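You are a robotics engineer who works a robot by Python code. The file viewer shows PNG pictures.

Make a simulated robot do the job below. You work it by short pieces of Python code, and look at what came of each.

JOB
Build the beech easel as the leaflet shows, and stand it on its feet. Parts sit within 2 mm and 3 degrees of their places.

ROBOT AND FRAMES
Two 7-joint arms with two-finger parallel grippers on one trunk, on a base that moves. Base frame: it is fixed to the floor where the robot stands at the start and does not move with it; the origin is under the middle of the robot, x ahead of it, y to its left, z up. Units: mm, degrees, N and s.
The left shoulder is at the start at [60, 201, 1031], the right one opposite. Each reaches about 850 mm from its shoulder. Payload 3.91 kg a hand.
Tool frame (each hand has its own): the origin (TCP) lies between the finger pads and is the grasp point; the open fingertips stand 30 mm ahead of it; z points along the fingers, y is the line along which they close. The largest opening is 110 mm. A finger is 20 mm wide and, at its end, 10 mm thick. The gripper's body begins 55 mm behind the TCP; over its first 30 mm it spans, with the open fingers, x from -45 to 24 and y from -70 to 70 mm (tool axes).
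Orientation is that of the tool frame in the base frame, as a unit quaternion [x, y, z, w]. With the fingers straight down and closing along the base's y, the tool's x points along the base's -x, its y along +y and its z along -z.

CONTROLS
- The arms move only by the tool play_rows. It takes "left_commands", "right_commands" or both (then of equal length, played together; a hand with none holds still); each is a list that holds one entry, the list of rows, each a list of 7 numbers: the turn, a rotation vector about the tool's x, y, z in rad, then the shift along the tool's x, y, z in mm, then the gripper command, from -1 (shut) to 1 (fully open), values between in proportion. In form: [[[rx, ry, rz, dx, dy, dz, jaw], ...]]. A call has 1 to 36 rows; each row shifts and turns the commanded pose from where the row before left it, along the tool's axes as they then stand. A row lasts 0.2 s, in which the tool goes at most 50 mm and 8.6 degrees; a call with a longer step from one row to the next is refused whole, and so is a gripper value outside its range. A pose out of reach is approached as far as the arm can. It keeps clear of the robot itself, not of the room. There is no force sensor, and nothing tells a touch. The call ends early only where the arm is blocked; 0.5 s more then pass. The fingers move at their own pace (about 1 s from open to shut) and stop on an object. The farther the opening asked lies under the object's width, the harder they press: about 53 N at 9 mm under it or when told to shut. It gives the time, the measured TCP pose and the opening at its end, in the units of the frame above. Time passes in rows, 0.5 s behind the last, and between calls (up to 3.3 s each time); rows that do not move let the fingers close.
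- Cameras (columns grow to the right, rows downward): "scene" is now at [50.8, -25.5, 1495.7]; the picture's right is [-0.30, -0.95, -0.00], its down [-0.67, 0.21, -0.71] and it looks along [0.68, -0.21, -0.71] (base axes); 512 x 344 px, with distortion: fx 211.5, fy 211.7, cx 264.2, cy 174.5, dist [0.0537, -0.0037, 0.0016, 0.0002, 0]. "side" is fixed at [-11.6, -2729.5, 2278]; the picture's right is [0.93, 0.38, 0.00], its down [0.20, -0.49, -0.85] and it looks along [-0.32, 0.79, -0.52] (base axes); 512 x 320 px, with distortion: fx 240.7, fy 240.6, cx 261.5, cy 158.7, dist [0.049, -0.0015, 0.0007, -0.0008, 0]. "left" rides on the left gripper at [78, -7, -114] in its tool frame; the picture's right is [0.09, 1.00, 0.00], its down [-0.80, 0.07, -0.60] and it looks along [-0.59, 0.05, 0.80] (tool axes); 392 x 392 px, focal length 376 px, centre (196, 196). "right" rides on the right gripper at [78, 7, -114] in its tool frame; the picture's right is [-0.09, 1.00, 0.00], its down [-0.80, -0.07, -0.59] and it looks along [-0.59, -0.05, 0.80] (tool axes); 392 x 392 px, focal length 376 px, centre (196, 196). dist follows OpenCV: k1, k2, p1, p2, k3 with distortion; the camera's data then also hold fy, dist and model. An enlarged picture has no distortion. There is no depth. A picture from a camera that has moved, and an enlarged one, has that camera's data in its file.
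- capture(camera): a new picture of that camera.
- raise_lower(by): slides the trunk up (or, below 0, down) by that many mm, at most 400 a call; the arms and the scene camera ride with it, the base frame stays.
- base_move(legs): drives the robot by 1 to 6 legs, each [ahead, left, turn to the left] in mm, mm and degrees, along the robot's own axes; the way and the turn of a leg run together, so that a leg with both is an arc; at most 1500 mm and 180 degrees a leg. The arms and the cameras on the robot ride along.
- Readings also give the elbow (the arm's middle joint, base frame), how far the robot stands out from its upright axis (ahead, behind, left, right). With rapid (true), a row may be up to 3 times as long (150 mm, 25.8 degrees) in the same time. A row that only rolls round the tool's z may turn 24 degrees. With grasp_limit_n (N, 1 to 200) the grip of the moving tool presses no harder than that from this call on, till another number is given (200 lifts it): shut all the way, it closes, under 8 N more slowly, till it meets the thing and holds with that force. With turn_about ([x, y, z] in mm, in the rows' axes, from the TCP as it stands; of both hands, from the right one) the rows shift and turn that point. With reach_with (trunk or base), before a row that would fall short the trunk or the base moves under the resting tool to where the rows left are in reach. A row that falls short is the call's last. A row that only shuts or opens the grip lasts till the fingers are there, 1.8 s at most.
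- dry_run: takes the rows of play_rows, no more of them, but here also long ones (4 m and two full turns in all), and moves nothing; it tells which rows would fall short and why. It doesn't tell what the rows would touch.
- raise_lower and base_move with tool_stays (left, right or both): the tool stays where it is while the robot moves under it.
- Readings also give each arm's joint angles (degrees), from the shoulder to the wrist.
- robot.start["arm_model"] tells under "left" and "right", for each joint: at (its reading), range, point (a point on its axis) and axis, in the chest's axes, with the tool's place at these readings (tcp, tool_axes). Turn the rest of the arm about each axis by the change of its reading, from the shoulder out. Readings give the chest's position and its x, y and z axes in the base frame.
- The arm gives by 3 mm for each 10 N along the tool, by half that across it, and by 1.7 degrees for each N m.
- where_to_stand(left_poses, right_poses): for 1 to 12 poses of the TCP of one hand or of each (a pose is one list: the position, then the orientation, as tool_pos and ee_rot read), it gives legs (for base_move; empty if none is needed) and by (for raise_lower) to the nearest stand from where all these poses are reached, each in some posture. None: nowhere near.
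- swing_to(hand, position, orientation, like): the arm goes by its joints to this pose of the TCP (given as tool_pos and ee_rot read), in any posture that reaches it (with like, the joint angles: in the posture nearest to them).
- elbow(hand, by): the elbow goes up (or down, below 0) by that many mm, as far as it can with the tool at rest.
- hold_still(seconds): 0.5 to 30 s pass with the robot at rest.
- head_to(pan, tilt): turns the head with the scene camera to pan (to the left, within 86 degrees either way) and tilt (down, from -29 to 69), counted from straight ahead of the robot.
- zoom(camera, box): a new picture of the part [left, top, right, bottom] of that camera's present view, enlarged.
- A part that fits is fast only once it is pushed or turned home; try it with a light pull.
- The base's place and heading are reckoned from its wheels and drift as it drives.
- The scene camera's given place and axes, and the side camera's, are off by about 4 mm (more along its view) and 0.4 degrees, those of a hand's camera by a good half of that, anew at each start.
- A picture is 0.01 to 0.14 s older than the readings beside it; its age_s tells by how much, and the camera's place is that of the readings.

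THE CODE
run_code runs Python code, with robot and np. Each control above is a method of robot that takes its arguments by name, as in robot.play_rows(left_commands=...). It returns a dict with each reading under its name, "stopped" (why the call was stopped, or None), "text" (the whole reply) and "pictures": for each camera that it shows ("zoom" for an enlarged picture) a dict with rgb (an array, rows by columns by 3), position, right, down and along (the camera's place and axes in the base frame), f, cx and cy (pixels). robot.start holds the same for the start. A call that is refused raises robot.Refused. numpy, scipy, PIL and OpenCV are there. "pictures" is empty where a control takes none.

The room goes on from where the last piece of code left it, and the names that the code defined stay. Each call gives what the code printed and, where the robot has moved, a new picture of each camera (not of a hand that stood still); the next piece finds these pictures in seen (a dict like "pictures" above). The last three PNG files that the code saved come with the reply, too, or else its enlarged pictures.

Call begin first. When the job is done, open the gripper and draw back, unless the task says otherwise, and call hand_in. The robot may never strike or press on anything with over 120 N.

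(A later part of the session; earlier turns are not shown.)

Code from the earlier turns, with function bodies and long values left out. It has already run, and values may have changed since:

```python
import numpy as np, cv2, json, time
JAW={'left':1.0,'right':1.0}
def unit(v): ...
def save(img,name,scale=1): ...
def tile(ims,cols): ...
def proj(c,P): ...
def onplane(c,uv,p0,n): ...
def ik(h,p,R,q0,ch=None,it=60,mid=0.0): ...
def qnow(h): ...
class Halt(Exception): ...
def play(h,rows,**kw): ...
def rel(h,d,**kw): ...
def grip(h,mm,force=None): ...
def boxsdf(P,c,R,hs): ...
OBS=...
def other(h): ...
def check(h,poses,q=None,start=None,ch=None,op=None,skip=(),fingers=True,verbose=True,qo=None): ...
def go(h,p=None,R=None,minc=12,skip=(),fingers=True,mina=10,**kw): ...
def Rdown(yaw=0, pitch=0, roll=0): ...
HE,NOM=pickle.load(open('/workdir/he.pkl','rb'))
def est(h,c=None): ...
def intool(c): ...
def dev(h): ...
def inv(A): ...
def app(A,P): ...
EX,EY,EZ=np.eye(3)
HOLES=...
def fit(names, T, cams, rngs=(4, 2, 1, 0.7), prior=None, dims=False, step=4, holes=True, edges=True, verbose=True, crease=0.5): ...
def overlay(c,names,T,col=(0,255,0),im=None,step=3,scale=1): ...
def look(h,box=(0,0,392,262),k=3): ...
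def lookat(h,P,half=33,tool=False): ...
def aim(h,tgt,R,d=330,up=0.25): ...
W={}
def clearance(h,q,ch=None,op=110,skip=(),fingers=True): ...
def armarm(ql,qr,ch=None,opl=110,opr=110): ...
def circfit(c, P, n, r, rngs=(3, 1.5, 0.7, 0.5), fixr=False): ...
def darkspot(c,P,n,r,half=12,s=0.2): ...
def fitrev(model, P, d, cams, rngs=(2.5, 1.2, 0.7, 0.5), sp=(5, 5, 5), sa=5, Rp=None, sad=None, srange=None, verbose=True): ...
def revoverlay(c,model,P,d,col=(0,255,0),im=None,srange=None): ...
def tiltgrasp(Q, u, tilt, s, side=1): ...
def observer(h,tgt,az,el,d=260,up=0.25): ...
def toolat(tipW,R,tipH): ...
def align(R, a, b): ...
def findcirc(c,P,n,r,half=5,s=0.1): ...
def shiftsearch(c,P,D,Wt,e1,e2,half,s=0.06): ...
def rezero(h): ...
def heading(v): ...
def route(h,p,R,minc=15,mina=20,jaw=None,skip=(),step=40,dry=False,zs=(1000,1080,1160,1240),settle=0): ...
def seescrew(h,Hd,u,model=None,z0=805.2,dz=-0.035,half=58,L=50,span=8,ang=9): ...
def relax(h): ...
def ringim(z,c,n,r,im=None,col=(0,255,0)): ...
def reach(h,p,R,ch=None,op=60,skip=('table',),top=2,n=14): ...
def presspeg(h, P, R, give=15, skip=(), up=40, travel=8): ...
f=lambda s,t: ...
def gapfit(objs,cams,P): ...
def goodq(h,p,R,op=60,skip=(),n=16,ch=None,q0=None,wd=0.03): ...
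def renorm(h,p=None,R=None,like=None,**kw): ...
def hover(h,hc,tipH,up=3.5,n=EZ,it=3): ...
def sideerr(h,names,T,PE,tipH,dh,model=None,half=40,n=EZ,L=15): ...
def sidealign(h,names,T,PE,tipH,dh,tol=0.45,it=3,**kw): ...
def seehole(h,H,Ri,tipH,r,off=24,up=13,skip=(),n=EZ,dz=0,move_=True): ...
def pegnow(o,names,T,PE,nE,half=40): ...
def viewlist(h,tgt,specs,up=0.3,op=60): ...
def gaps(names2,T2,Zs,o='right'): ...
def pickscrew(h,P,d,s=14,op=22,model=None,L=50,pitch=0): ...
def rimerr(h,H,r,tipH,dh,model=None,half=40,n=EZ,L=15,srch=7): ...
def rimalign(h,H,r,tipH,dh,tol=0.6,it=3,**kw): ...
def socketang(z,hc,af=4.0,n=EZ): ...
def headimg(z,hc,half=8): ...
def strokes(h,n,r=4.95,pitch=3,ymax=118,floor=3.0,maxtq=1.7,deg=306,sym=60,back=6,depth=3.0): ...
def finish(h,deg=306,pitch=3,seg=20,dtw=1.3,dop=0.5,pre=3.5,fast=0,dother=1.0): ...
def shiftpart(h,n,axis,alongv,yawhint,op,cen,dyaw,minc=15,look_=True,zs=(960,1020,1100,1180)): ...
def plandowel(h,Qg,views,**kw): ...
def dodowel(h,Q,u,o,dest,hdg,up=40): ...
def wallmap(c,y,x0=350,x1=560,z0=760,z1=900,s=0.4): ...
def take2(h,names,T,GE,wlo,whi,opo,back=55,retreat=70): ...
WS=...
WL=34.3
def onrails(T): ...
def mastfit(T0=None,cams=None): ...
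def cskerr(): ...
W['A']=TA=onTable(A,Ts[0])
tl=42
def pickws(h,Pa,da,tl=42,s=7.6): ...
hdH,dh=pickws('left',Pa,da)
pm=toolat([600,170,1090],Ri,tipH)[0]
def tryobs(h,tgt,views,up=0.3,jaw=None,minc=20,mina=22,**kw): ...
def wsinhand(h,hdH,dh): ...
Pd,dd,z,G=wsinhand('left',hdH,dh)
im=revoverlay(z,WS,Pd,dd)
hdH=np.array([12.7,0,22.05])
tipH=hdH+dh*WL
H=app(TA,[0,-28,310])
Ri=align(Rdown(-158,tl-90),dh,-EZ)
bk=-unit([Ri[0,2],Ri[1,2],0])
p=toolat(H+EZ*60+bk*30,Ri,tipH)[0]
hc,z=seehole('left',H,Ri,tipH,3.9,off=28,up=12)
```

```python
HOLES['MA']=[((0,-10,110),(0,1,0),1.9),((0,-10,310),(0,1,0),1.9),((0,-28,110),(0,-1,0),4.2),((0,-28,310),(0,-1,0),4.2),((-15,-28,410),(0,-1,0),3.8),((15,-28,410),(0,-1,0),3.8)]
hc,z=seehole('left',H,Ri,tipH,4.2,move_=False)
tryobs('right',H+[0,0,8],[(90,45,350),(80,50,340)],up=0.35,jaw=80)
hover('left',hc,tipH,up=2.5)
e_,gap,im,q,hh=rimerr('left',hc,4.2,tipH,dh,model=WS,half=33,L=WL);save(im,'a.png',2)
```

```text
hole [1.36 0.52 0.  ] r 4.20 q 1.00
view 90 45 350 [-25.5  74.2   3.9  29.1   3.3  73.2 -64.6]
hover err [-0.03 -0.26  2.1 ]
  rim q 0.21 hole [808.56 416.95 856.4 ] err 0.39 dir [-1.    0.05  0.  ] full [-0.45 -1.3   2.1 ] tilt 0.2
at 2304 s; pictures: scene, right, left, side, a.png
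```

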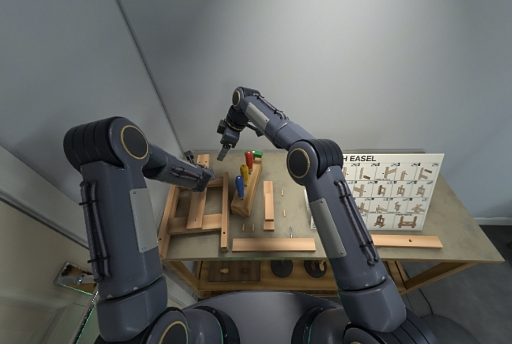

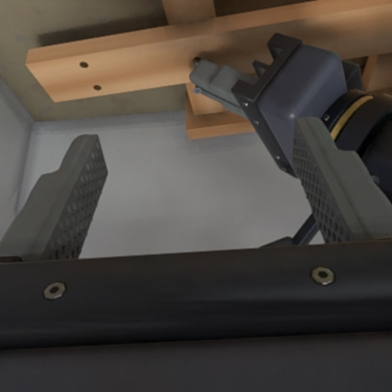

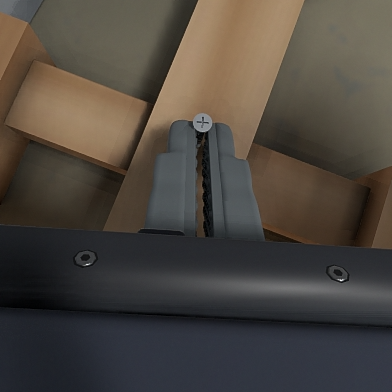

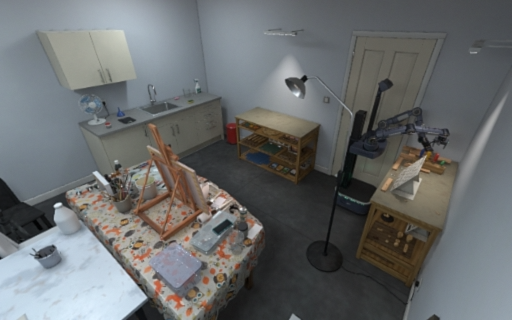

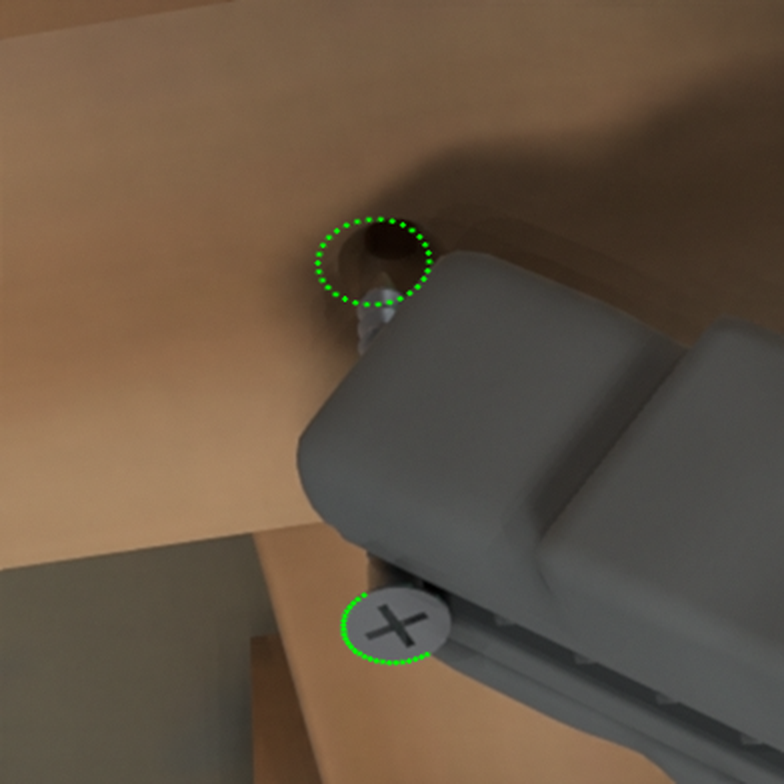

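```python
def bright(z,g=2.5):
    z=dict(z);z.pop('_f',None);z['rgb']=(255*np.clip(z['rgb']/255.*g,0,1)**0.85).astype(np.uint8);return z
def wserr(h,hc,hdH,dh,g=2.2):
    o=other(h);z=bright(lookat(o,hc+[0,0,12],33),g);zz=dict(z,occ=[])
    hb=darkspot(z,hc-[0,0,2.1],EZ,2.15,half=4,s=0.1);hb,rr,q=circfit(zz,hb,EZ,2.15,(.6,.4),fixr=True)
    G=est(h);Ph,r2,q2=findcirc(zz,app(G,hdH),EZ,3.8,half=3)
    l=unit(np.cross(EZ,hc-z['position']));tip=Ph+G[1]@dh*WL
    im=ringim(z,hb,EZ,2.15);im=ringim(z,Ph,EZ,3.8,im,(0,255,255));cv2.circle(im,tuple(proj(z,tip).round().astype(int).tolist()),1,(255,0,0),-1)
    print('bore q %.2f head q %.2f'%(q,q2),'err',tip-hb,'lateral %.2f'%((tip-hb)@l),l);save(im,'a.png',2);return (tip-hb)@l*l
e_=wserr('left',hc,hdH,dh)
```

```text
bore q 1.00 head q 0.92 err [ 1.08 -1.39  4.2 ] lateral -1.14 [-1.    0.04  0.  ]
at 2304 s; pictures: a.png
```

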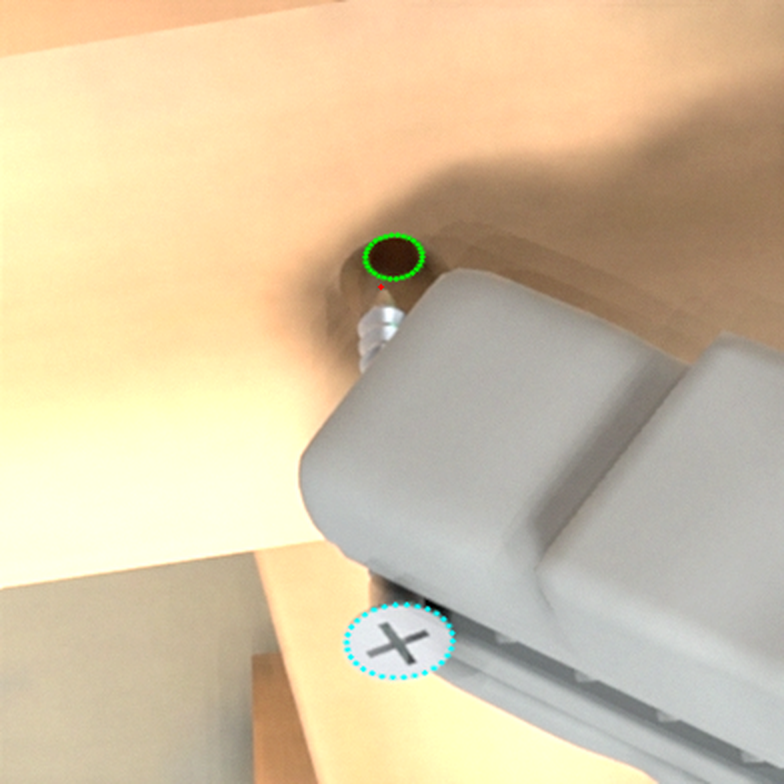

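```python
def ownerr(h,T,PE,tipH,names=None):
    c=look(h,(60,0,330,200),2)
    Tn=fit('MA',T,[c],rngs=(3,1.5,.7,.5),prior=[2,2,.5,.1,.1,.3],holes=False,step=3,verbose=False)
    E_=app(inv(Tn),app(c['tool'],tipH))-PE;return E_,Tn,c
E_,Tn,c=ownerr('left',TA,[0,-28,310],tipH);print(E_)
rel('left',-E_[0]*Tn[1][:,0]*0.8+np.array([-0.9,0,-1.5]),quiet=True,settle=3)
E_,Tn,c=ownerr('left',TA,[0,-28,310],tipH);print(E_)
e_=wserr('left',hc,hdH,dh)
```

```text
[ 1.11 -1.54  1.7 ]
[ 0.47 -0.4   1.66]
bore q 1.00 head q 1.00 err [ 1.17 -0.59  2.98] lateral -1.19 [-1.    0.04  0.  ]
at 2304 s; pictures: scene, side, a.png
```

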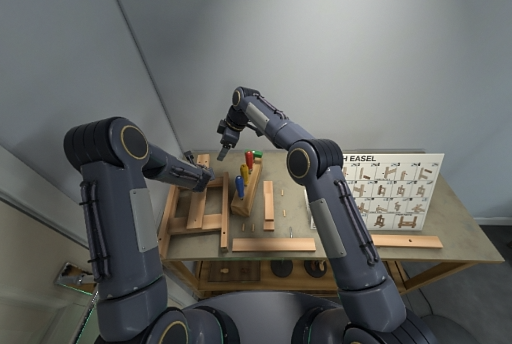

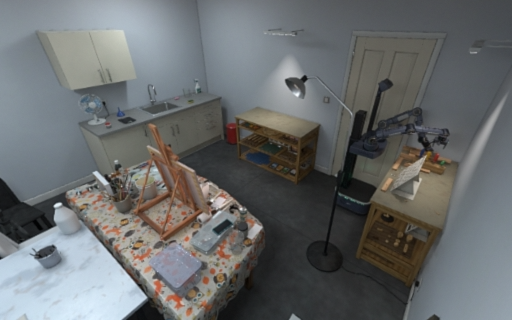

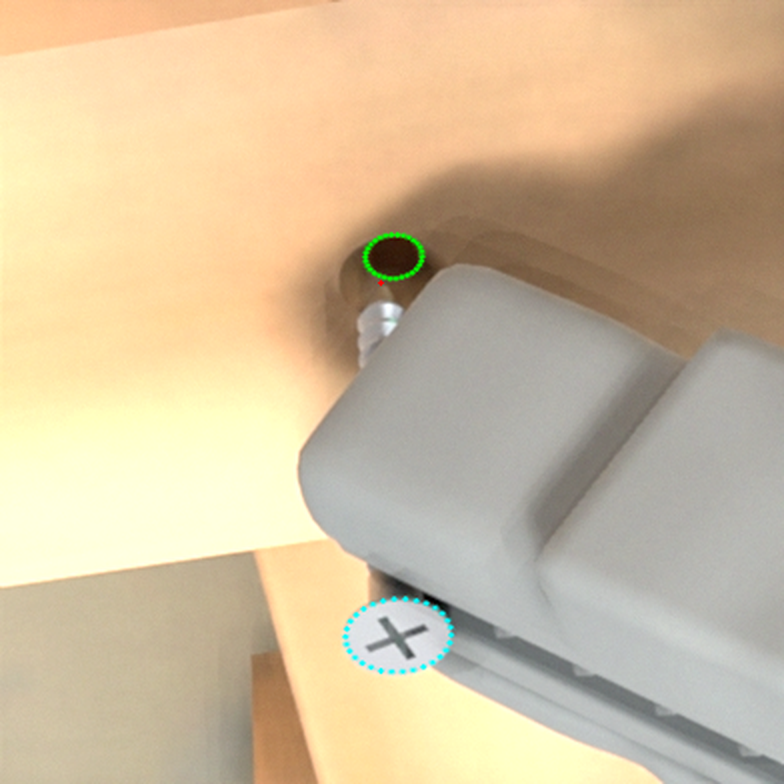

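```python
def wsdescend(h,T,PE,hc,hdH,dh,steps=(1.0,1.0,1.5,1.5),bias=0.25):
    tipH=hdH+dh*WL
    for s in steps:
        E_,Tn,c=ownerr(h,T,PE,tipH);e_=wserr(h,hc,hdH,dh)
        v=-E_[0]*Tn[1][:,0]*0.8-e_*0.8;v=np.clip(v,-1,1)*(np.abs(v)>0.2);print('   X err %.2f depth %.1f'%(E_[0],hc[2]-app(est(h),tipH)[2]),'step',v[:2])
        rel(h,[v[0],v[1],-s],quiet=True,settle=3)
    E_,Tn,c=ownerr(h,T,PE,tipH);e_=wserr(h,hc,hdH,dh);print('   X err %.2f depth %.1f'%(E_[0],hc[2]-app(est(h),tipH)[2]),dev(h))
wsdescend('left',TA,[0,-28,310],hc,hdH,dh,steps=(1,1.5,1.5))
```

```text
bore q 1.00 head q 0.96 err [ 1.23 -0.39  2.98] lateral -1.24 [-1.    0.04  0.  ]
   X err 0.47 depth -0.9 step [-1.    0.41]
bore q 0.96 head q 0.98 err [-0.27  0.53  1.66] lateral 0.29 [-1.    0.04  0.  ]
   X err -0.53 depth 0.4 step [ 0.27 -0.43]
bore q 0.54 head q 1.00 err [-0.09  0.14  0.59] lateral 0.09 [-1.    0.04  0.  ]
   X err -0.21 depth 1.5 step [ 0. -0.]
bore q 0.67 head q 1.00 err [-1.97 -0.96 -1.47] lateral 1.92 [-1.    0.04  0.  ]
   X err 0.12 depth 3.6 (array([-0.31,  1.54,  0.18]), array([ 0.07, -0.16,  0.15]))
at 2307 s; pictures: scene, left, side, a.png
```

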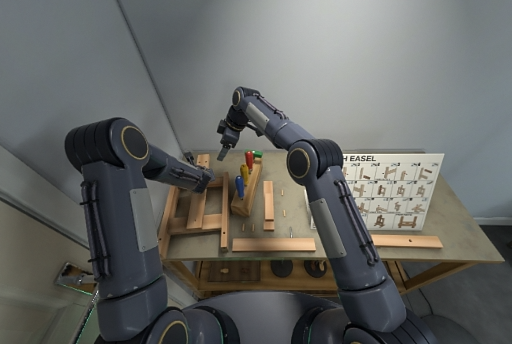

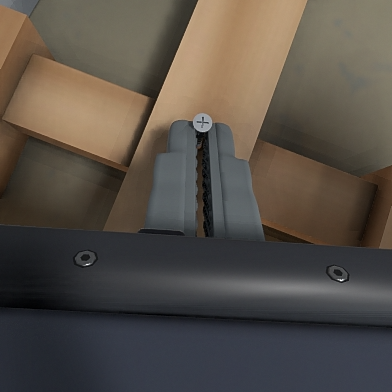

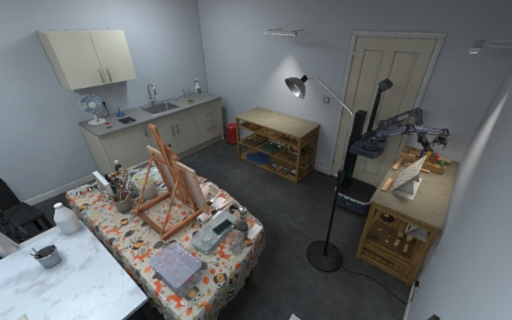

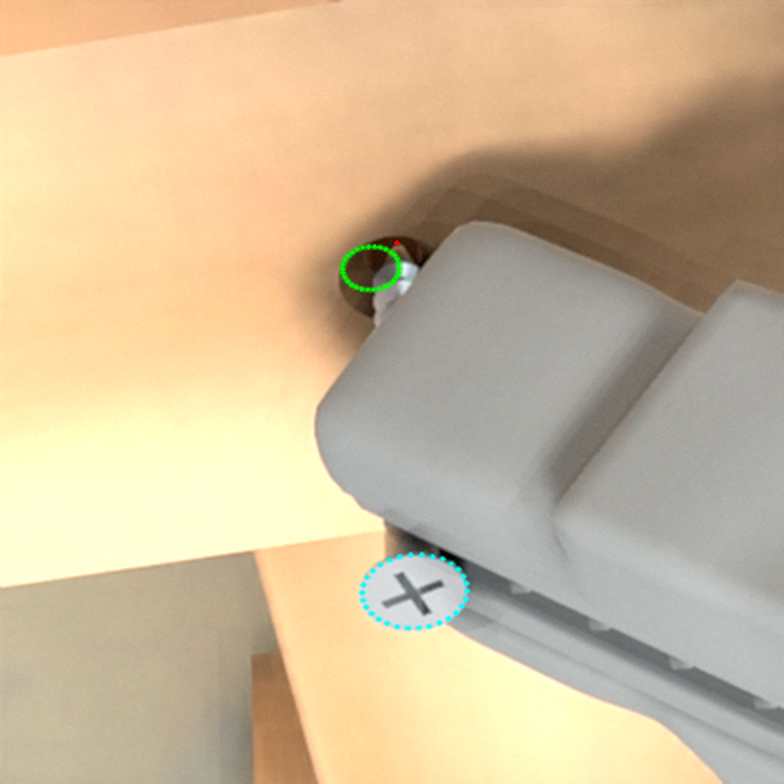

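```python
rel('left',[0.15,0,-5.3],step=2,quiet=True,settle=3);print(hc[2]-app(est('left'),tipH)[2],dev('left'))
z1=bright(lookat('right',hc+[0,0,12],33),2)
grip('left',16);play('left',[[0,0,0,0,0,0,JAW['left']]]*2)
z2=bright(lookat('right',hc+[0,0,12],33),2);z3=lookat('left',hc+[0,0,12],50)
save(tile([z1,z2,z3],3),'a.png',1.3)
```

```text
8.030914663782596 (array([0.99, 2.03, 1.  ]), array([ 0.09, -0.2 ,  0.21]))
left opening 16.4
at 2310 s; pictures: scene, left, side, a.png
```

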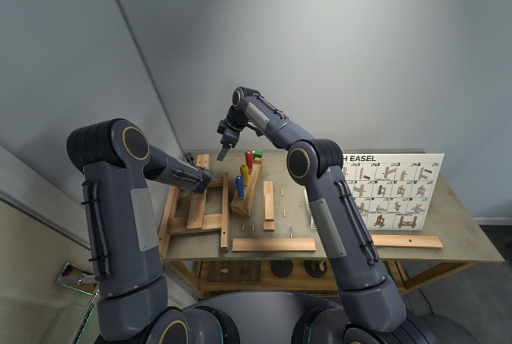

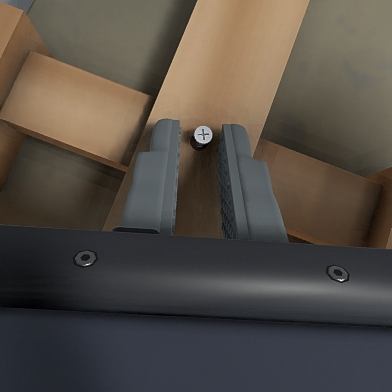

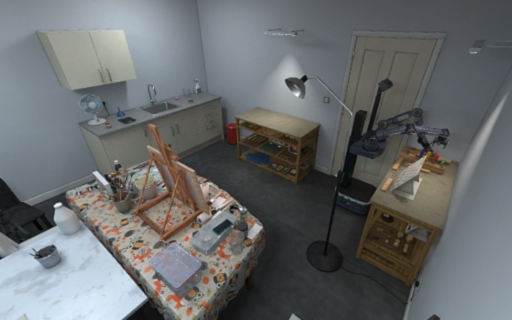

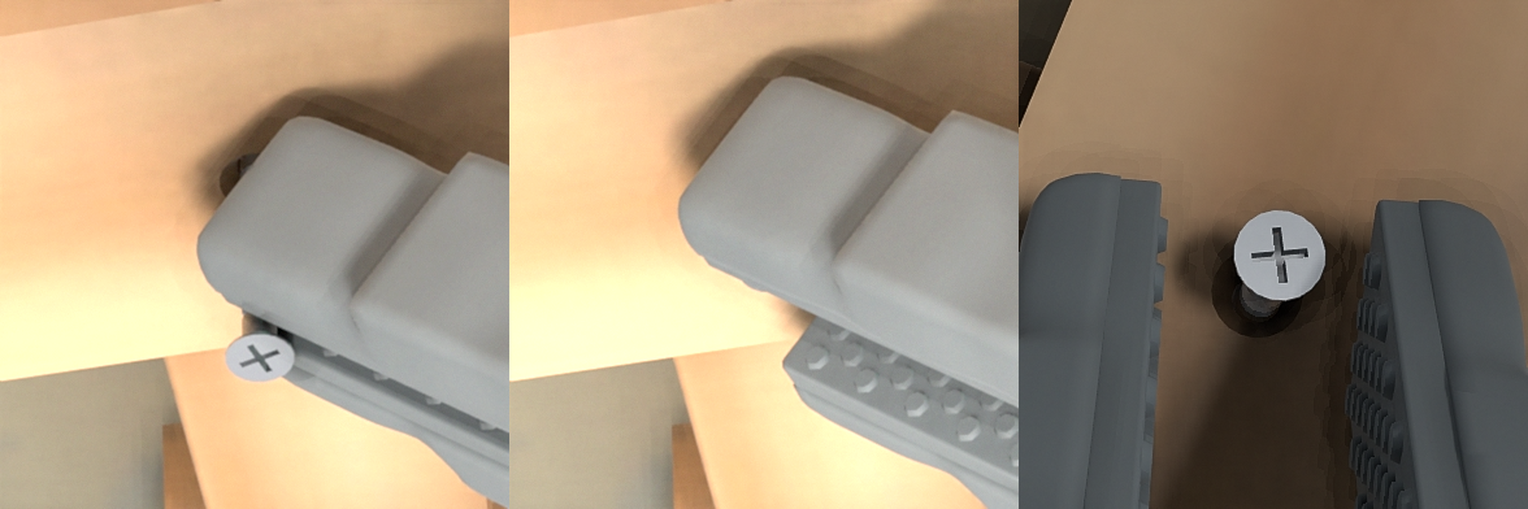

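```python
rel('left',bk*14+EZ*22,step=8,quiet=True);rel('left',bk*12+EZ*10,quiet=True,settle=2)
def headheight(h,hc,r=3.8,lo=0,hi=30,g=1.0):
    # slide a circle up the screw's axis in one picture
    z=lookat(h,hc+[0,0,(lo+hi)/2],33);zz=dict(z,occ=[]);best=(-1,)
    t=np.linspace(0,2*np.pi,40,endpoint=False);C=np.c_[np.cos(t),np.sin(t),0*t];Dd=np.c_[-np.sin(t),np.cos(t),0*t];l=unit(np.cross(EZ,hc-z['position']))
    for s in np.arange(lo,hi,0.25):
        sh,sc=shiftsearch(zz,hc+EZ*s+C*r,Dd,np.ones(40),l,l*0,1.5,0.15)
        if sc>best[0]:best=(sc,s,sh)
    return best,z
zr=lookat('right',hc+[0,0,8],33);hr,_,q=findcirc(dict(bright(zr,2),occ=[]),hc,EZ,4.2,half=3);print('csk by right',hr,q)
b,z=headheight('right',hr);print(b)
save(ringim(bright(z,2),hr+EZ*b[1]+b[2],EZ,3.8),'a.png',2)
Tm=W['MA'];cl=look('left',k=3);cr=look('right',k=3)
Ts,cs,e=mastfit(T0=Tm,cams=[cr,cl]);save(ringim(bright(z,2),hr+EZ*b[1]+b[2],EZ,3.8),'b.png',2)
```

```text
csk by right [806.79 416.68 856.4 ] 0.9375
(np.float64(0.3706047818522624), np.float64(13.0), array([-0.15,  0.01,  0.  ]))
  obj ['UL', 'LR', 'TR', 'UR'] d [ 0.4   0.46 -0.13  0.01  0.01 -0.02] n 273 med 0.08 inl 0.82
  obj ['MA'] d [ 0.06  0.29  0.13  0.01 -0.01 -0.05] n 325 med 0.05 inl 0.94
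  cams [[0.3, 0.41, -0.77, -0.06, -0.02, -0.01], [-0.41, -0.59, 0.71, 0.01, 0.01, 0.0]]
(array([[-0.39,  0.22,  0.23],
       [-0.33, -0.45,  0.3 ]]), array([ 0.  , -0.02, -0.19]))
at 2312 s; pictures: scene, left, side, a.png, b.png
```

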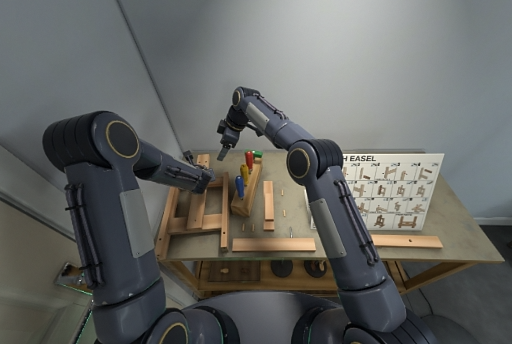

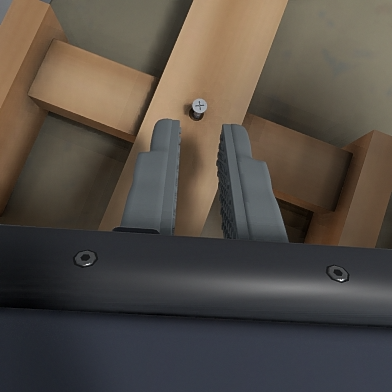

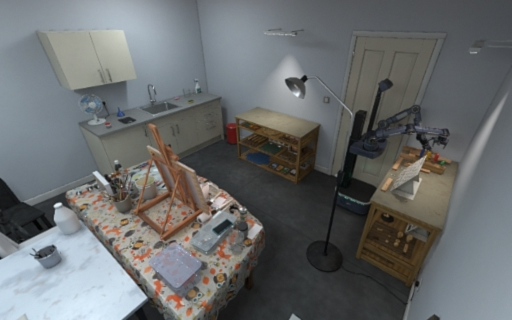

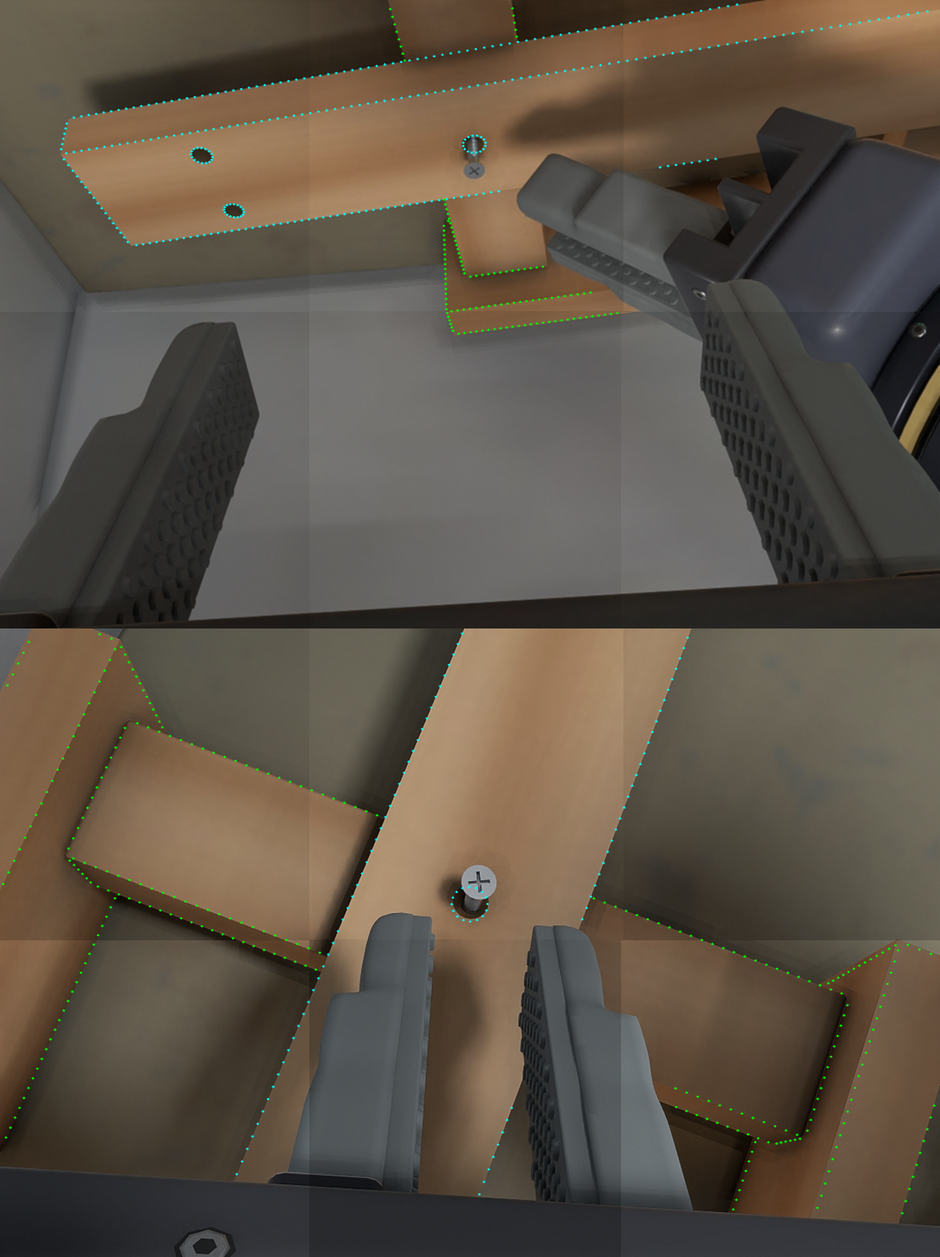

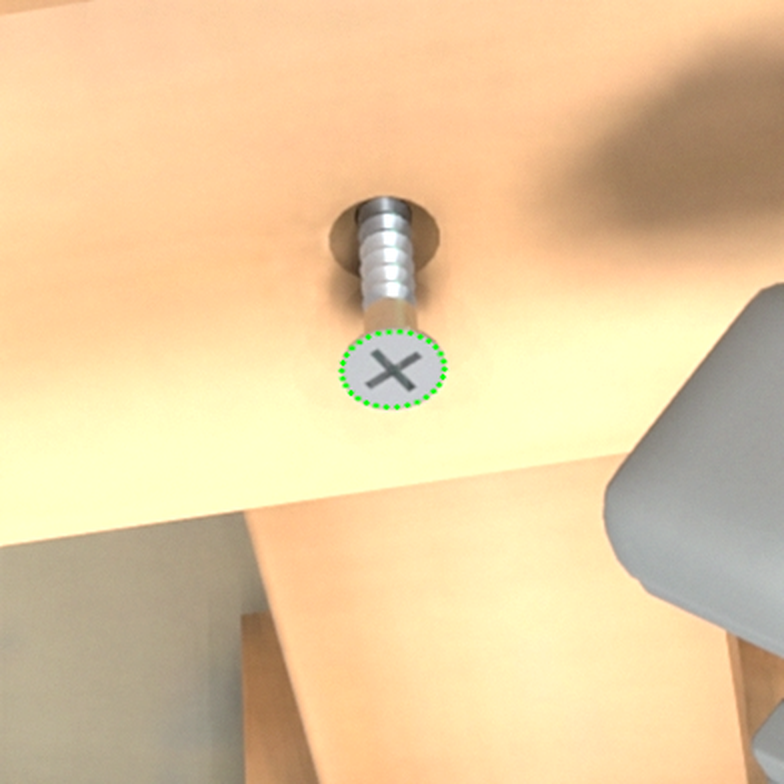

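```python
W['MA']=Ts[1]
OBS['s310']=(app(TA,[0,-35,310]),np.eye(3),np.array([4,4,7.]))
route('right',[500,-330,1200],Rdown(0,10),minc=25,jaw=60,zs=(1160,1240))
rel('left',[-20,0,60],quiet=True)
Qs=np.array([545,-100,803.]);R=Rdown(-90,10);p=aim('left',Qs,R,270,0.3)
route('left',p,R,jaw=18,minc=25,zs=(1080,1160),settle=2);rezero('left')
Pa,da,z=seescrew('left',[545.5,-86],[0,-1],model=WS,z0=804.1,dz=-0.062,half=50,L=WL,span=7,ang=6)
print(Pa,heading(da),qnow('left'));save(revoverlay(z,WS,Pa,da),'a.png',2)
p,R=tiltgrasp(Pa,da,42,7.6)
check('left',[(p+[0,0,45],R),(p,R)],op=18,skip=('table',));
```

```text
fitrev d [-0.09 -0.14 -0.06 -1.    0.17] sd [0.05 0.12 0.2  0.17 0.18] n 131 med 0.13 inl 0.82
[544.61 -83.39 804.04] -90.49403031565944 [-44.1  62.5   7.2  85.2 -20.1  41.8 -25.9]
chk [545. -78. 874.] ikerr 0.0 clear 45 leaf:42 arm 203 [-20.  72.  22.  98. -24.   2. -41.]
chk [545. -78. 829.] ikerr 0.0 clear 22 LE:f arm 244 [-18.  78.  20.  95. -26.  -1. -43.]
at 2324 s; pictures: scene, right, left, side, a.png
```

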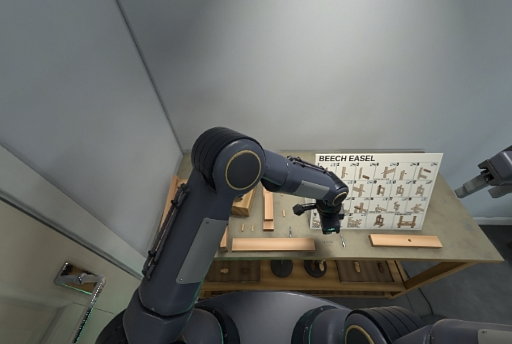

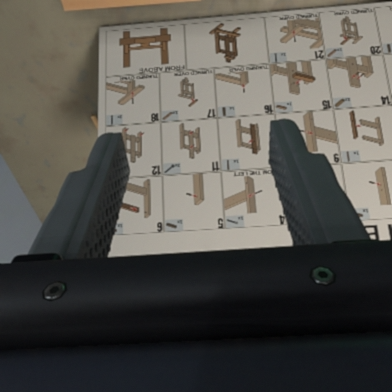

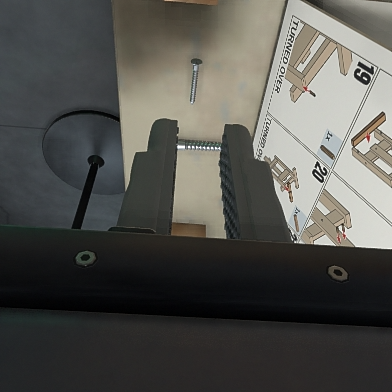

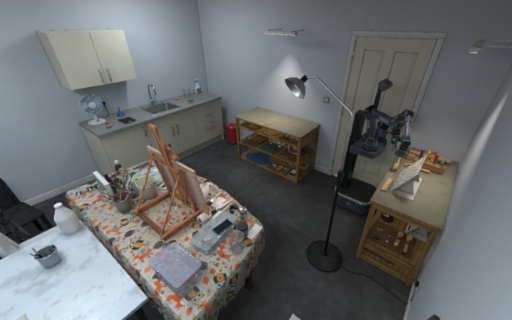

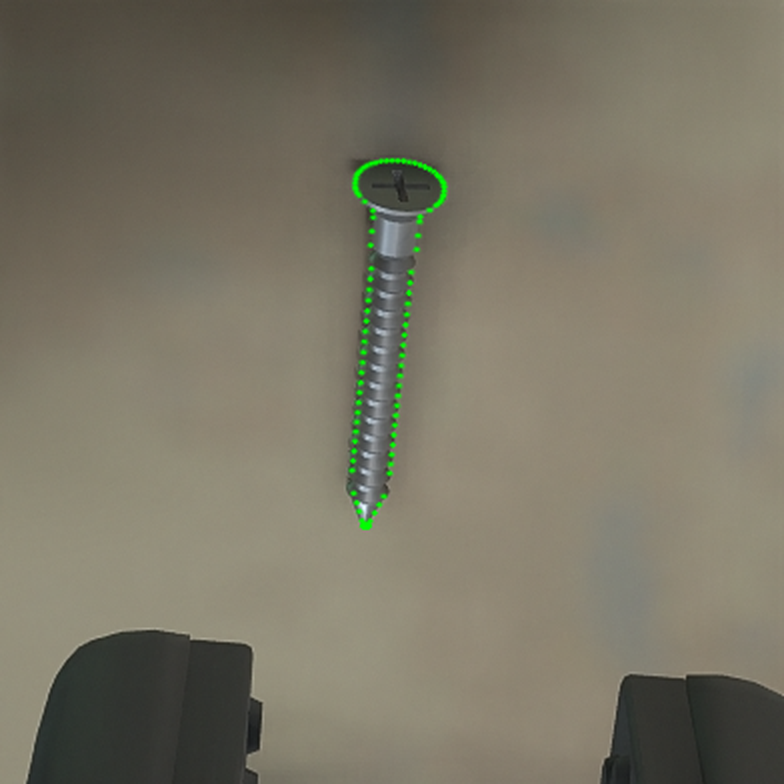

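```python
hdH,dh=pickws('left',Pa,da);hdH=hdH+[-0.2,0,0.05];tipH=hdH+dh*WL
go('left',[520,-20,1060],quiet=True,minc=25)
H=app(TA,[0,-28,110])
for yaw in (-125,-110,-95,150):
    Ri=align(Rdown(yaw,tl-90),dh,-EZ);bk=-unit([Ri[0,2],Ri[1,2],0]);p=toolat(H+EZ*60+bk*30,Ri,tipH)[0]
    try:
        q=route('left',p,Ri,minc=20,zs=(1100,1160),dry=True)[1];q2,e2=ik('left',toolat(H,Ri,tipH)[0],Ri,q);print(yaw,q.round(),q2.round(),clearance('left',q2,op=16,skip=('a_MA',)))
    except Halt as e_: print(yaw,e_);continue
    for az,el,d in [(0,40,300),(20,40,300),(-20,35,300),(60,35,300),(75,35,300),(90,35,300),(130,45,300)]:
        pp,RR=observer('right',H+[0,0,8],az,el,d,0.35);o=goodq('right',pp,RR,op=80)
        if o: print('    ',az,el,o[0][1].round(),'%.0f %s'%o[0][2],'arm %.0f'%armarm(q2,o[0][1],None,16,80))
```

```text
[1.27 0.57 1.35] [-19.4  71.6  22.   98.4 -24.4   2.  -41. ]
touch: travel 5 give 2.21 z-plan -0.55
xy err [ 0.3   0.88 -0.67]
left opening 3.5
left opening 3.5
opening 3.5 [12.57  0.   21.35] [-0.7   0.    0.72]
left cmd [ 520.  -20. 1060.] err [-5.04  1.12  1.12] ang [ 0.07 -0.1   0.13] open 3.5
-125 [-24.  40.  -5. 129. -90.  57. -25.] [ -19.   51.  -10.  126. -103.   53.  -15.] (30.67283025138409, 'a_LR:f')
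     0 40 [-50.  69.  35.  82. -78.  74. 112.] 59 handle:44 arm -59
     20 40 [-40.  62.  38.  98. -86.  62. 101.] 100 platform arm -34
     -20 35 [-69.  78.  13.  59. -57.  79. 117.] -20 handle:70 arm -98
     60 35 [ -11.   56.   45.  113. -100.   34.   63.] 83 tools:f arm -41
     75 35 [  3.  63.  55. 107. -83.  35.  22.] 52 tools:f arm -37
     90 35 [ -0.  60.  45.  97. -43.  32. -29.] 21 tools:f arm -22
     130 45 [-15.  79.  52.  49. -40.  80. -76.] 55 tools:f arm 13
-110 [-25.  44.  -5. 119. -75.  63. -27.] [-20.  53. -10. 118. -84.  56. -19.] (30.632357251376455, 'a_LR:f')
     0 40 [-50.  69.  35.  82. -78.  74. 112.] 59 handle:44 arm -63
     20 40 [-40.  62.  38.  98. -86.  62. 101.] 100 platform arm -40
     -20 35 [-69.  78.  13.  59. -57.  79. 117.] -20 handle:70 arm -98
     60 35 [ -11.   56.   45.  113. -100.   34.   63.] 83 tools:f arm -41
     75 35 [  3.  63.  55. 107. -83.  35.  22.] 52 tools:f arm -38
     90 35 [ -0.  60.  45.  97. -43.  32. -29.] 21 tools:f arm -38
     130 45 [-15.  79.  52.  49. -40.  80. -76.] 55 tools:f arm 6
-95 [-23.  48.  -5. 108. -63.  69. -27.] [-19.  55.  -9. 109. -70.  61. -22.] (30.604871370249278, 'a_LR:f')
     0 40 [-50.  69.  35.  82. -78.  74. 112.] 59 handle:44 arm -70
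     20 40 [-40.  62.  38.  98. -86.  62. 101.] 100 platform arm -47
     -20 35 [-69.  78.  13.  59. -57.  79. 117.] -20 handle:70 arm -99
     60 35 [ -11.   56.   45.  113. -100.   34.   63.] 83 tools:f arm -41
     75 35 [  3.  63.  55. 107. -83.  35.  22.] 52 tools:f arm -39
     90 35 [ -0.  60.  45.  97. -43.  32. -29.] 21 tools:f arm -36
     130 45 [-15.  79.  52.  49. -40.  80. -76.] 55 tools:f arm -8
150 [  26.   20.  -12.  134.  -85.  -29. -161.] [   1.   42.  -40.  130.  -67.  -49. -169.] (30.572127807566865, 'a_LR:f')
     0 40 [-50.  69.  35.  82. -78.  74. 112.] 59 handle:44 arm -40
     20 40 [-40.  62.  38.  98. -86.  62. 101.] 100 platform arm -6
     -20 35 [-69.  78.  13.  59. -57.  79. 117.] -20 handle:70 arm -73
     60 35 [ -11.   56.   45.  113. -100.   34.   63.] 83 tools:f arm 37
     75 35 [  3.  63.  55. 107. -83.  35.  22.] 52 tools:f arm 55
     90 35 [ -0.  60.  45.  97. -43.  32. -29.] 21 tools:f arm 71
     130 45 [-15.  79.  52.  49. -40.  80. -76.] 55 tools:f arm 101
at 2338 s; pictures: scene, left, side, a.png
```

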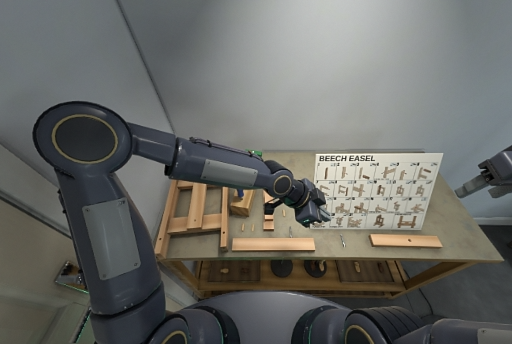

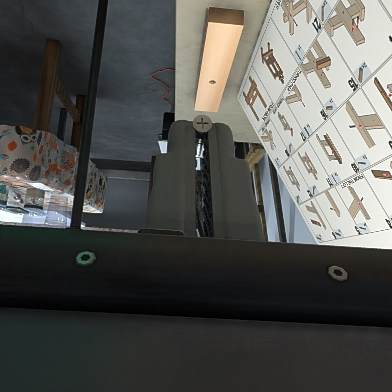

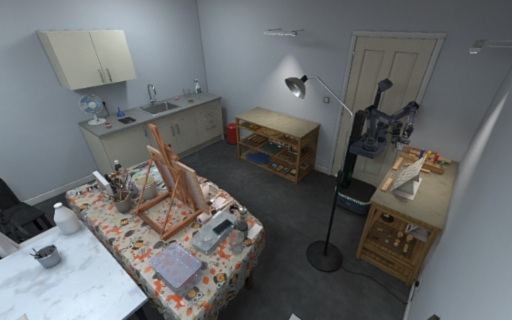

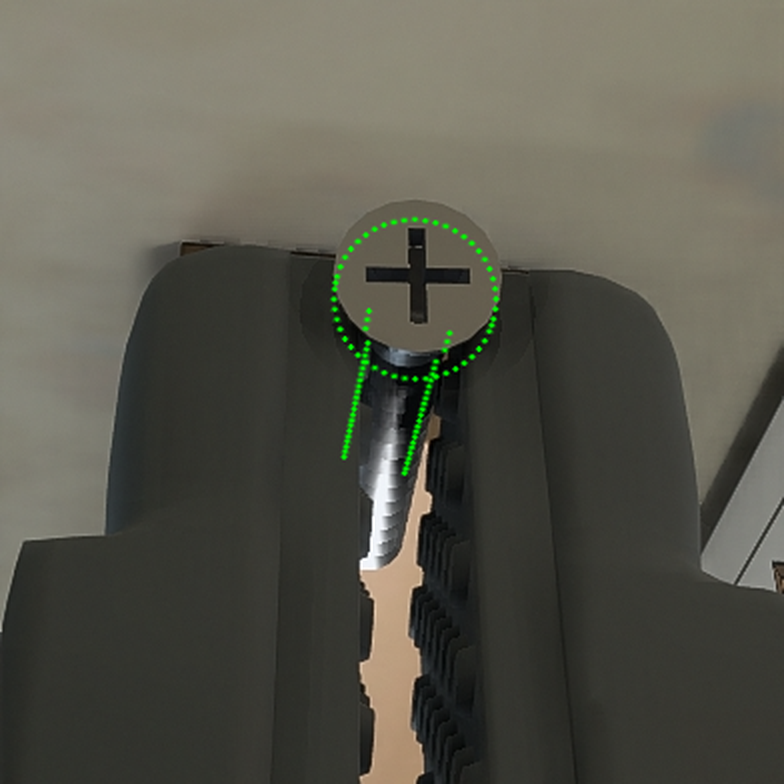

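```python
Ri=align(Rdown(-155,tl-90),dh,-EZ);pm=toolat([600,170,1090],Ri,tipH)[0]
route('left',pm,Ri,minc=25,zs=(1100,1160),settle=1);rezero('left');print(qnow('left'))
tryobs('right',[600,170,1105],[(112,5,255),(110,8,255),(100,8,260)],up=0.35,jaw=70)
G=est('left');z=lookat('right',app(G,hdH+dh*17),36)
save(revoverlay(z,WS,app(G,hdH),G[1]@dh),'a.png',2)
```

```text
[-36.8  26.5  20.1 113.8 -69.1  73.3 -64.6]
view 112 5 255 [ -11.6   37.8  -20.1   80.5   50.7   97.8 -124.6]
at 2346 s; pictures: scene, right, left, side, a.png
```

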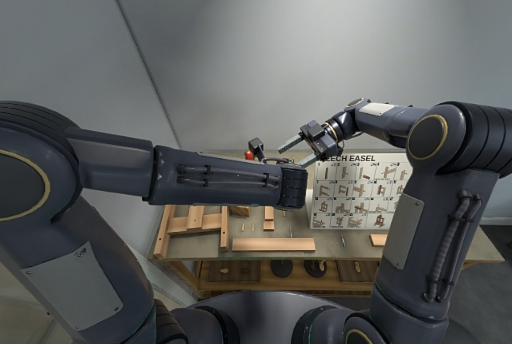

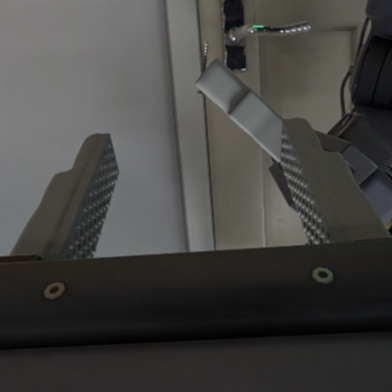

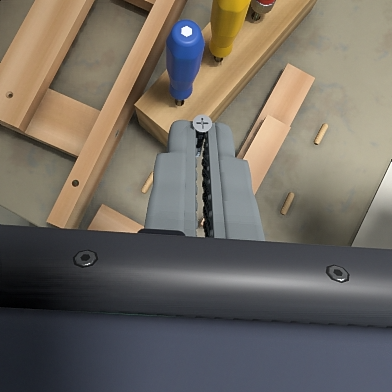

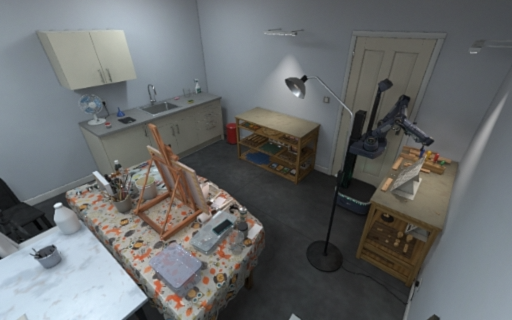

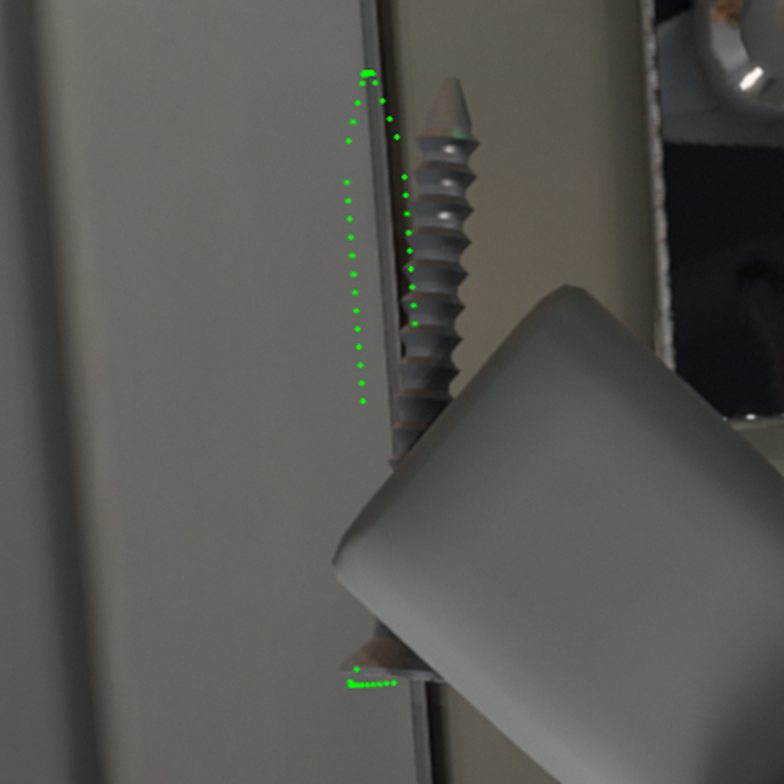

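```python
Pt=onplane(z,(454/2,76/2),G[0],G[1][:,1]);Ph=onplane(z,(391/2,677/2),G[0],G[1][:,1]);print(np.linalg.norm(Pt-Ph))
Pd,dd=fitrev(WS,Ph,unit(Pt-Ph),[z],rngs=(.7,.5),sp=(.5,.01,.5),Rp=G[1],sa=1,sad=(G[1][:,1],0.05))
hdH=app(inv(G),Pd);dh=G[1].T@dd;dh[1]=0;dh=unit(dh);tipH=hdH+dh*WL;print(hdH,dh,tipH,np.degrees(np.arcsin(dh[2])))
zl=intool(lookat('left',hdH+dh*15,45,tool=True));zl['occ']=[]
save(tile([revoverlay(z,WS,Pd,dd),revoverlay(zl,WS,hdH,dh)],2),'a.png',1.6)
tl=np.degrees(np.arcsin(dh[2]))
for yaw in (110,120,135,150,165):
    Ri=align(Rdown(yaw,tl-90),dh,-EZ);p=toolat(H,Ri,tipH)[0]
    for o in goodq('left',p,Ri,op=16,skip=('a_MA','a_LR'))[:1]: print(yaw,o[1].round(),o[2])
```

```text
34.00387294420433
fitrev d [-0.06 -0.03  0.39 -0.19 -0.41] sd [0.2  0.1  0.06 0.21 0.45] n 62 med 0.12 inl 0.82
[13.28 -0.   22.15] [-0.81  0.    0.59] [-14.53  -0.    42.23] 35.83953947970431
110 [ 31.  43. -12. 105.  55.  57.  25.] (-63.39072317697833, 'leftwall:75')
120 [ 34.  41. -11. 111.  65.  51.  21.] (-49.26690501717826, 'leftwall:75')
135 [ 23.  42. -24. 121.  91.  54.   8.] (-18.700397598821837, 'leftwall:75')
150 [ 15.  44. -31. 130. 115.  60.  -0.] (15.98511838962986, 'handle:75')
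165 [ 11.  46. -29. 138. 139.  64.  -6.] (11.012137879988757, 'handle:75')
at 2346 s; pictures: a.png
```

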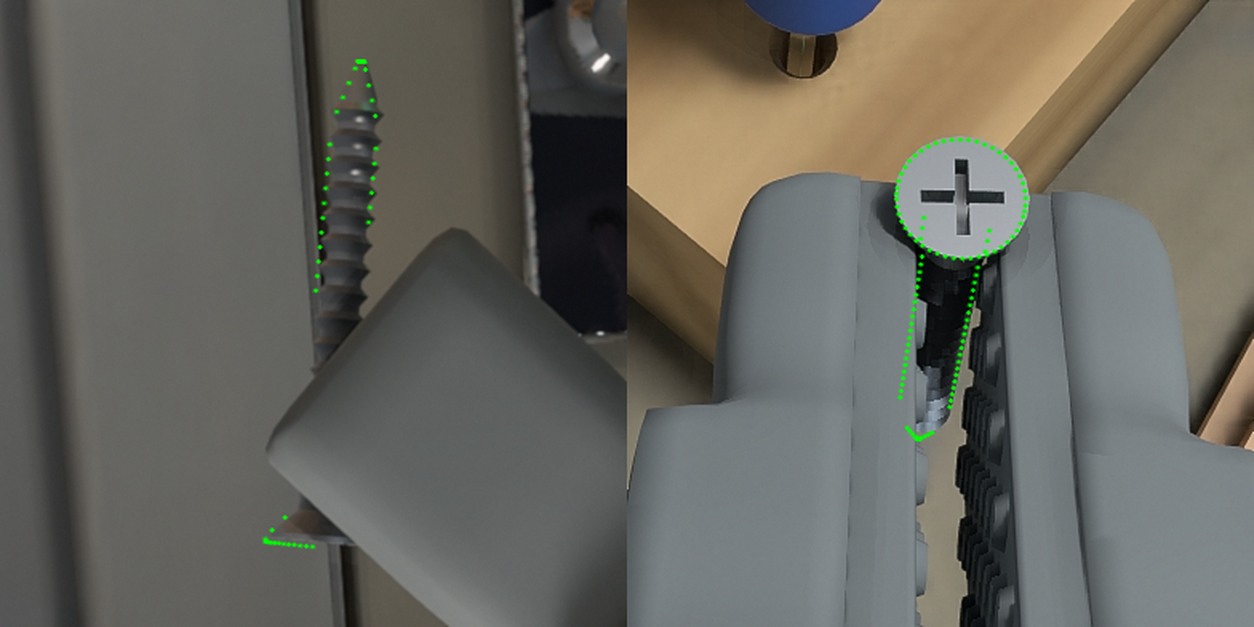

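```python
route('right',[560,-250,1200],Rdown(0,10),minc=25,jaw=60,zs=(1160,1240))
Ri=align(Rdown(-115,tl-90),dh,-EZ);bk=-unit([Ri[0,2],Ri[1,2],0]);p=toolat(H+EZ*60+bk*36,Ri,tipH)[0]
route('left',p,Ri,minc=20,zs=(1100,1160),settle=1);rezero('left');print(qnow('left'))
hc,z=seehole('left',H,Ri,tipH,4.2,off=38,up=12)
def ownerr(h,T,PE,tipH,names='MA',box=(40,0,350,220)):
    c=look(h,box,3);c['occ']=c['occ']+[(c['tool'],np.array([8,-5,15.]),np.array([18,5,28.]))]
    Tn=fit(names,T,[c],rngs=(3,1.5,.7,.5),prior=[2,2,.5,.1,.1,.3],holes=False,step=2,verbose=False)
    E_=app(inv(Tn),app(c['tool'],tipH))-PE;return E_,Tn,c
E_,Tn,c=ownerr('left',W['MA'],[0,-28,110],tipH);print(E_,'hole in fitted frame',app(inv(Tn),findcirc(c,hc,EZ,4.2,half=3)[0]))
save(overlay(c,'MA',Tn),'a.png')
```

```text
[-25.2  49.5  -1.5 122.7 -84.1  72.  -16.9]
hole [0.77 1.79 0.  ] r 4.15 q 0.96
[ 35.32 -12.99 -19.15] hole in fitted frame [  0.54 -29.07 109.57]
at 2355 s; pictures: scene, right, left, side, a.png
```

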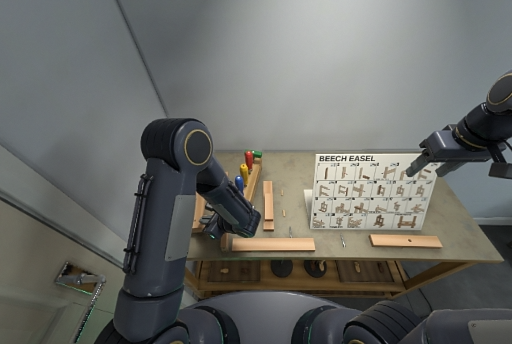

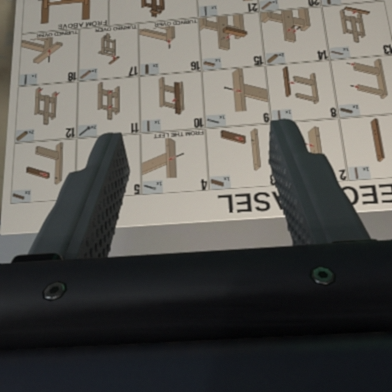

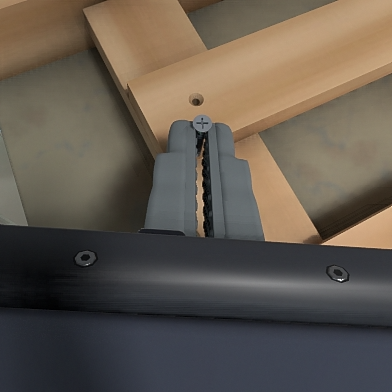

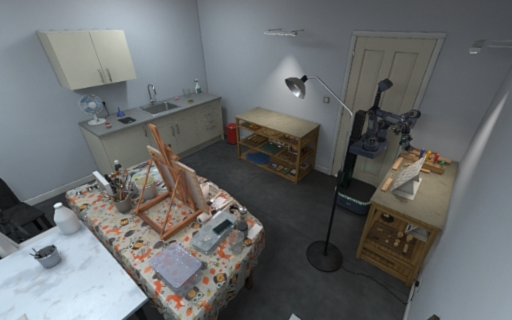

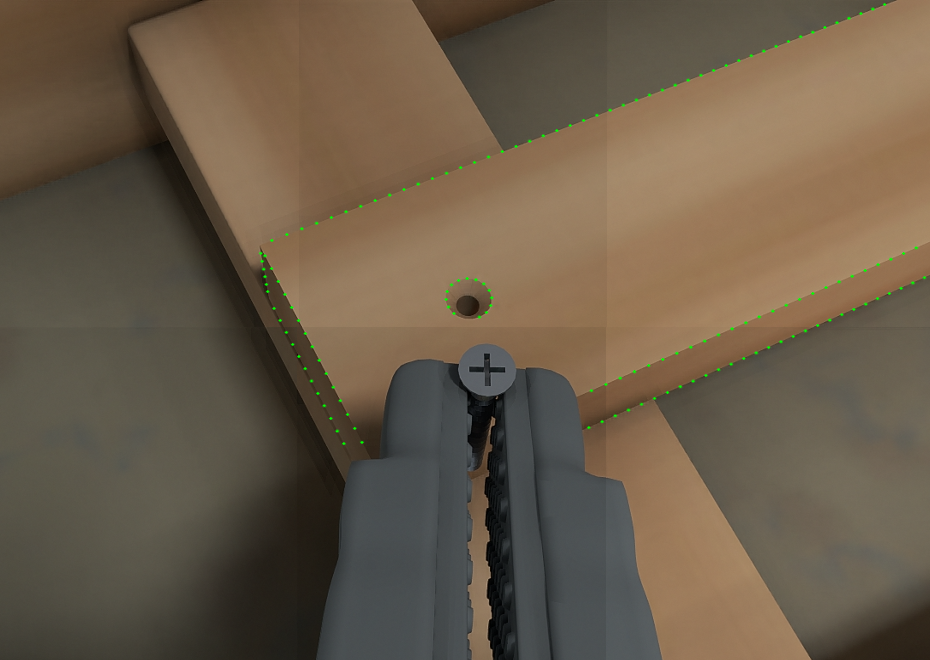

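```python
Tl=Tn
hover('left',hc,tipH,up=3.5)
for s in (0.5,1.5,1.5,1.5,1.0):
    E_,Tl,c=ownerr('left',onrails(Tl),[0,-28,110],tipH)
    v=-(Tl[1][:,0]*E_[0]+Tl[1][:,2]*E_[2])*0.8;v=np.clip(v,-1,1)*(np.abs(v)>0.2);print(E_,'step',v[:2])
    rel('left',[v[0],v[1],-s],quiet=True,settle=3)
E_,Tl,c=ownerr('left',onrails(Tl),[0,-28,110],tipH);print(E_,dev('left'))
save(overlay(c,'MA',Tl),'a.png');save(bright(lookat('left',tipH,33,tool=True),2)['rgb'],'b.png',2)
```

```text
hover err [-0.93 -0.08  3.14]
[ 0.19 -4.68  0.29] step [-0.24  0.  ]
[ 0.12 -4.59  0.23] step [-0.  0.]
[ 0.71 -3.19  0.12] step [-0.    0.56]
[-0.48 -1.81  0.34] step [-0.24 -0.4 ]
[ 0.09 -0.29  0.21] step [-0.  0.]
[-0.31  1.14  0.16] (array([-0.59, -0.57, -0.57]), array([-0.17,  0.05, -0.02]))
at 2364 s; pictures: scene, left, side, a.png, b.png
```

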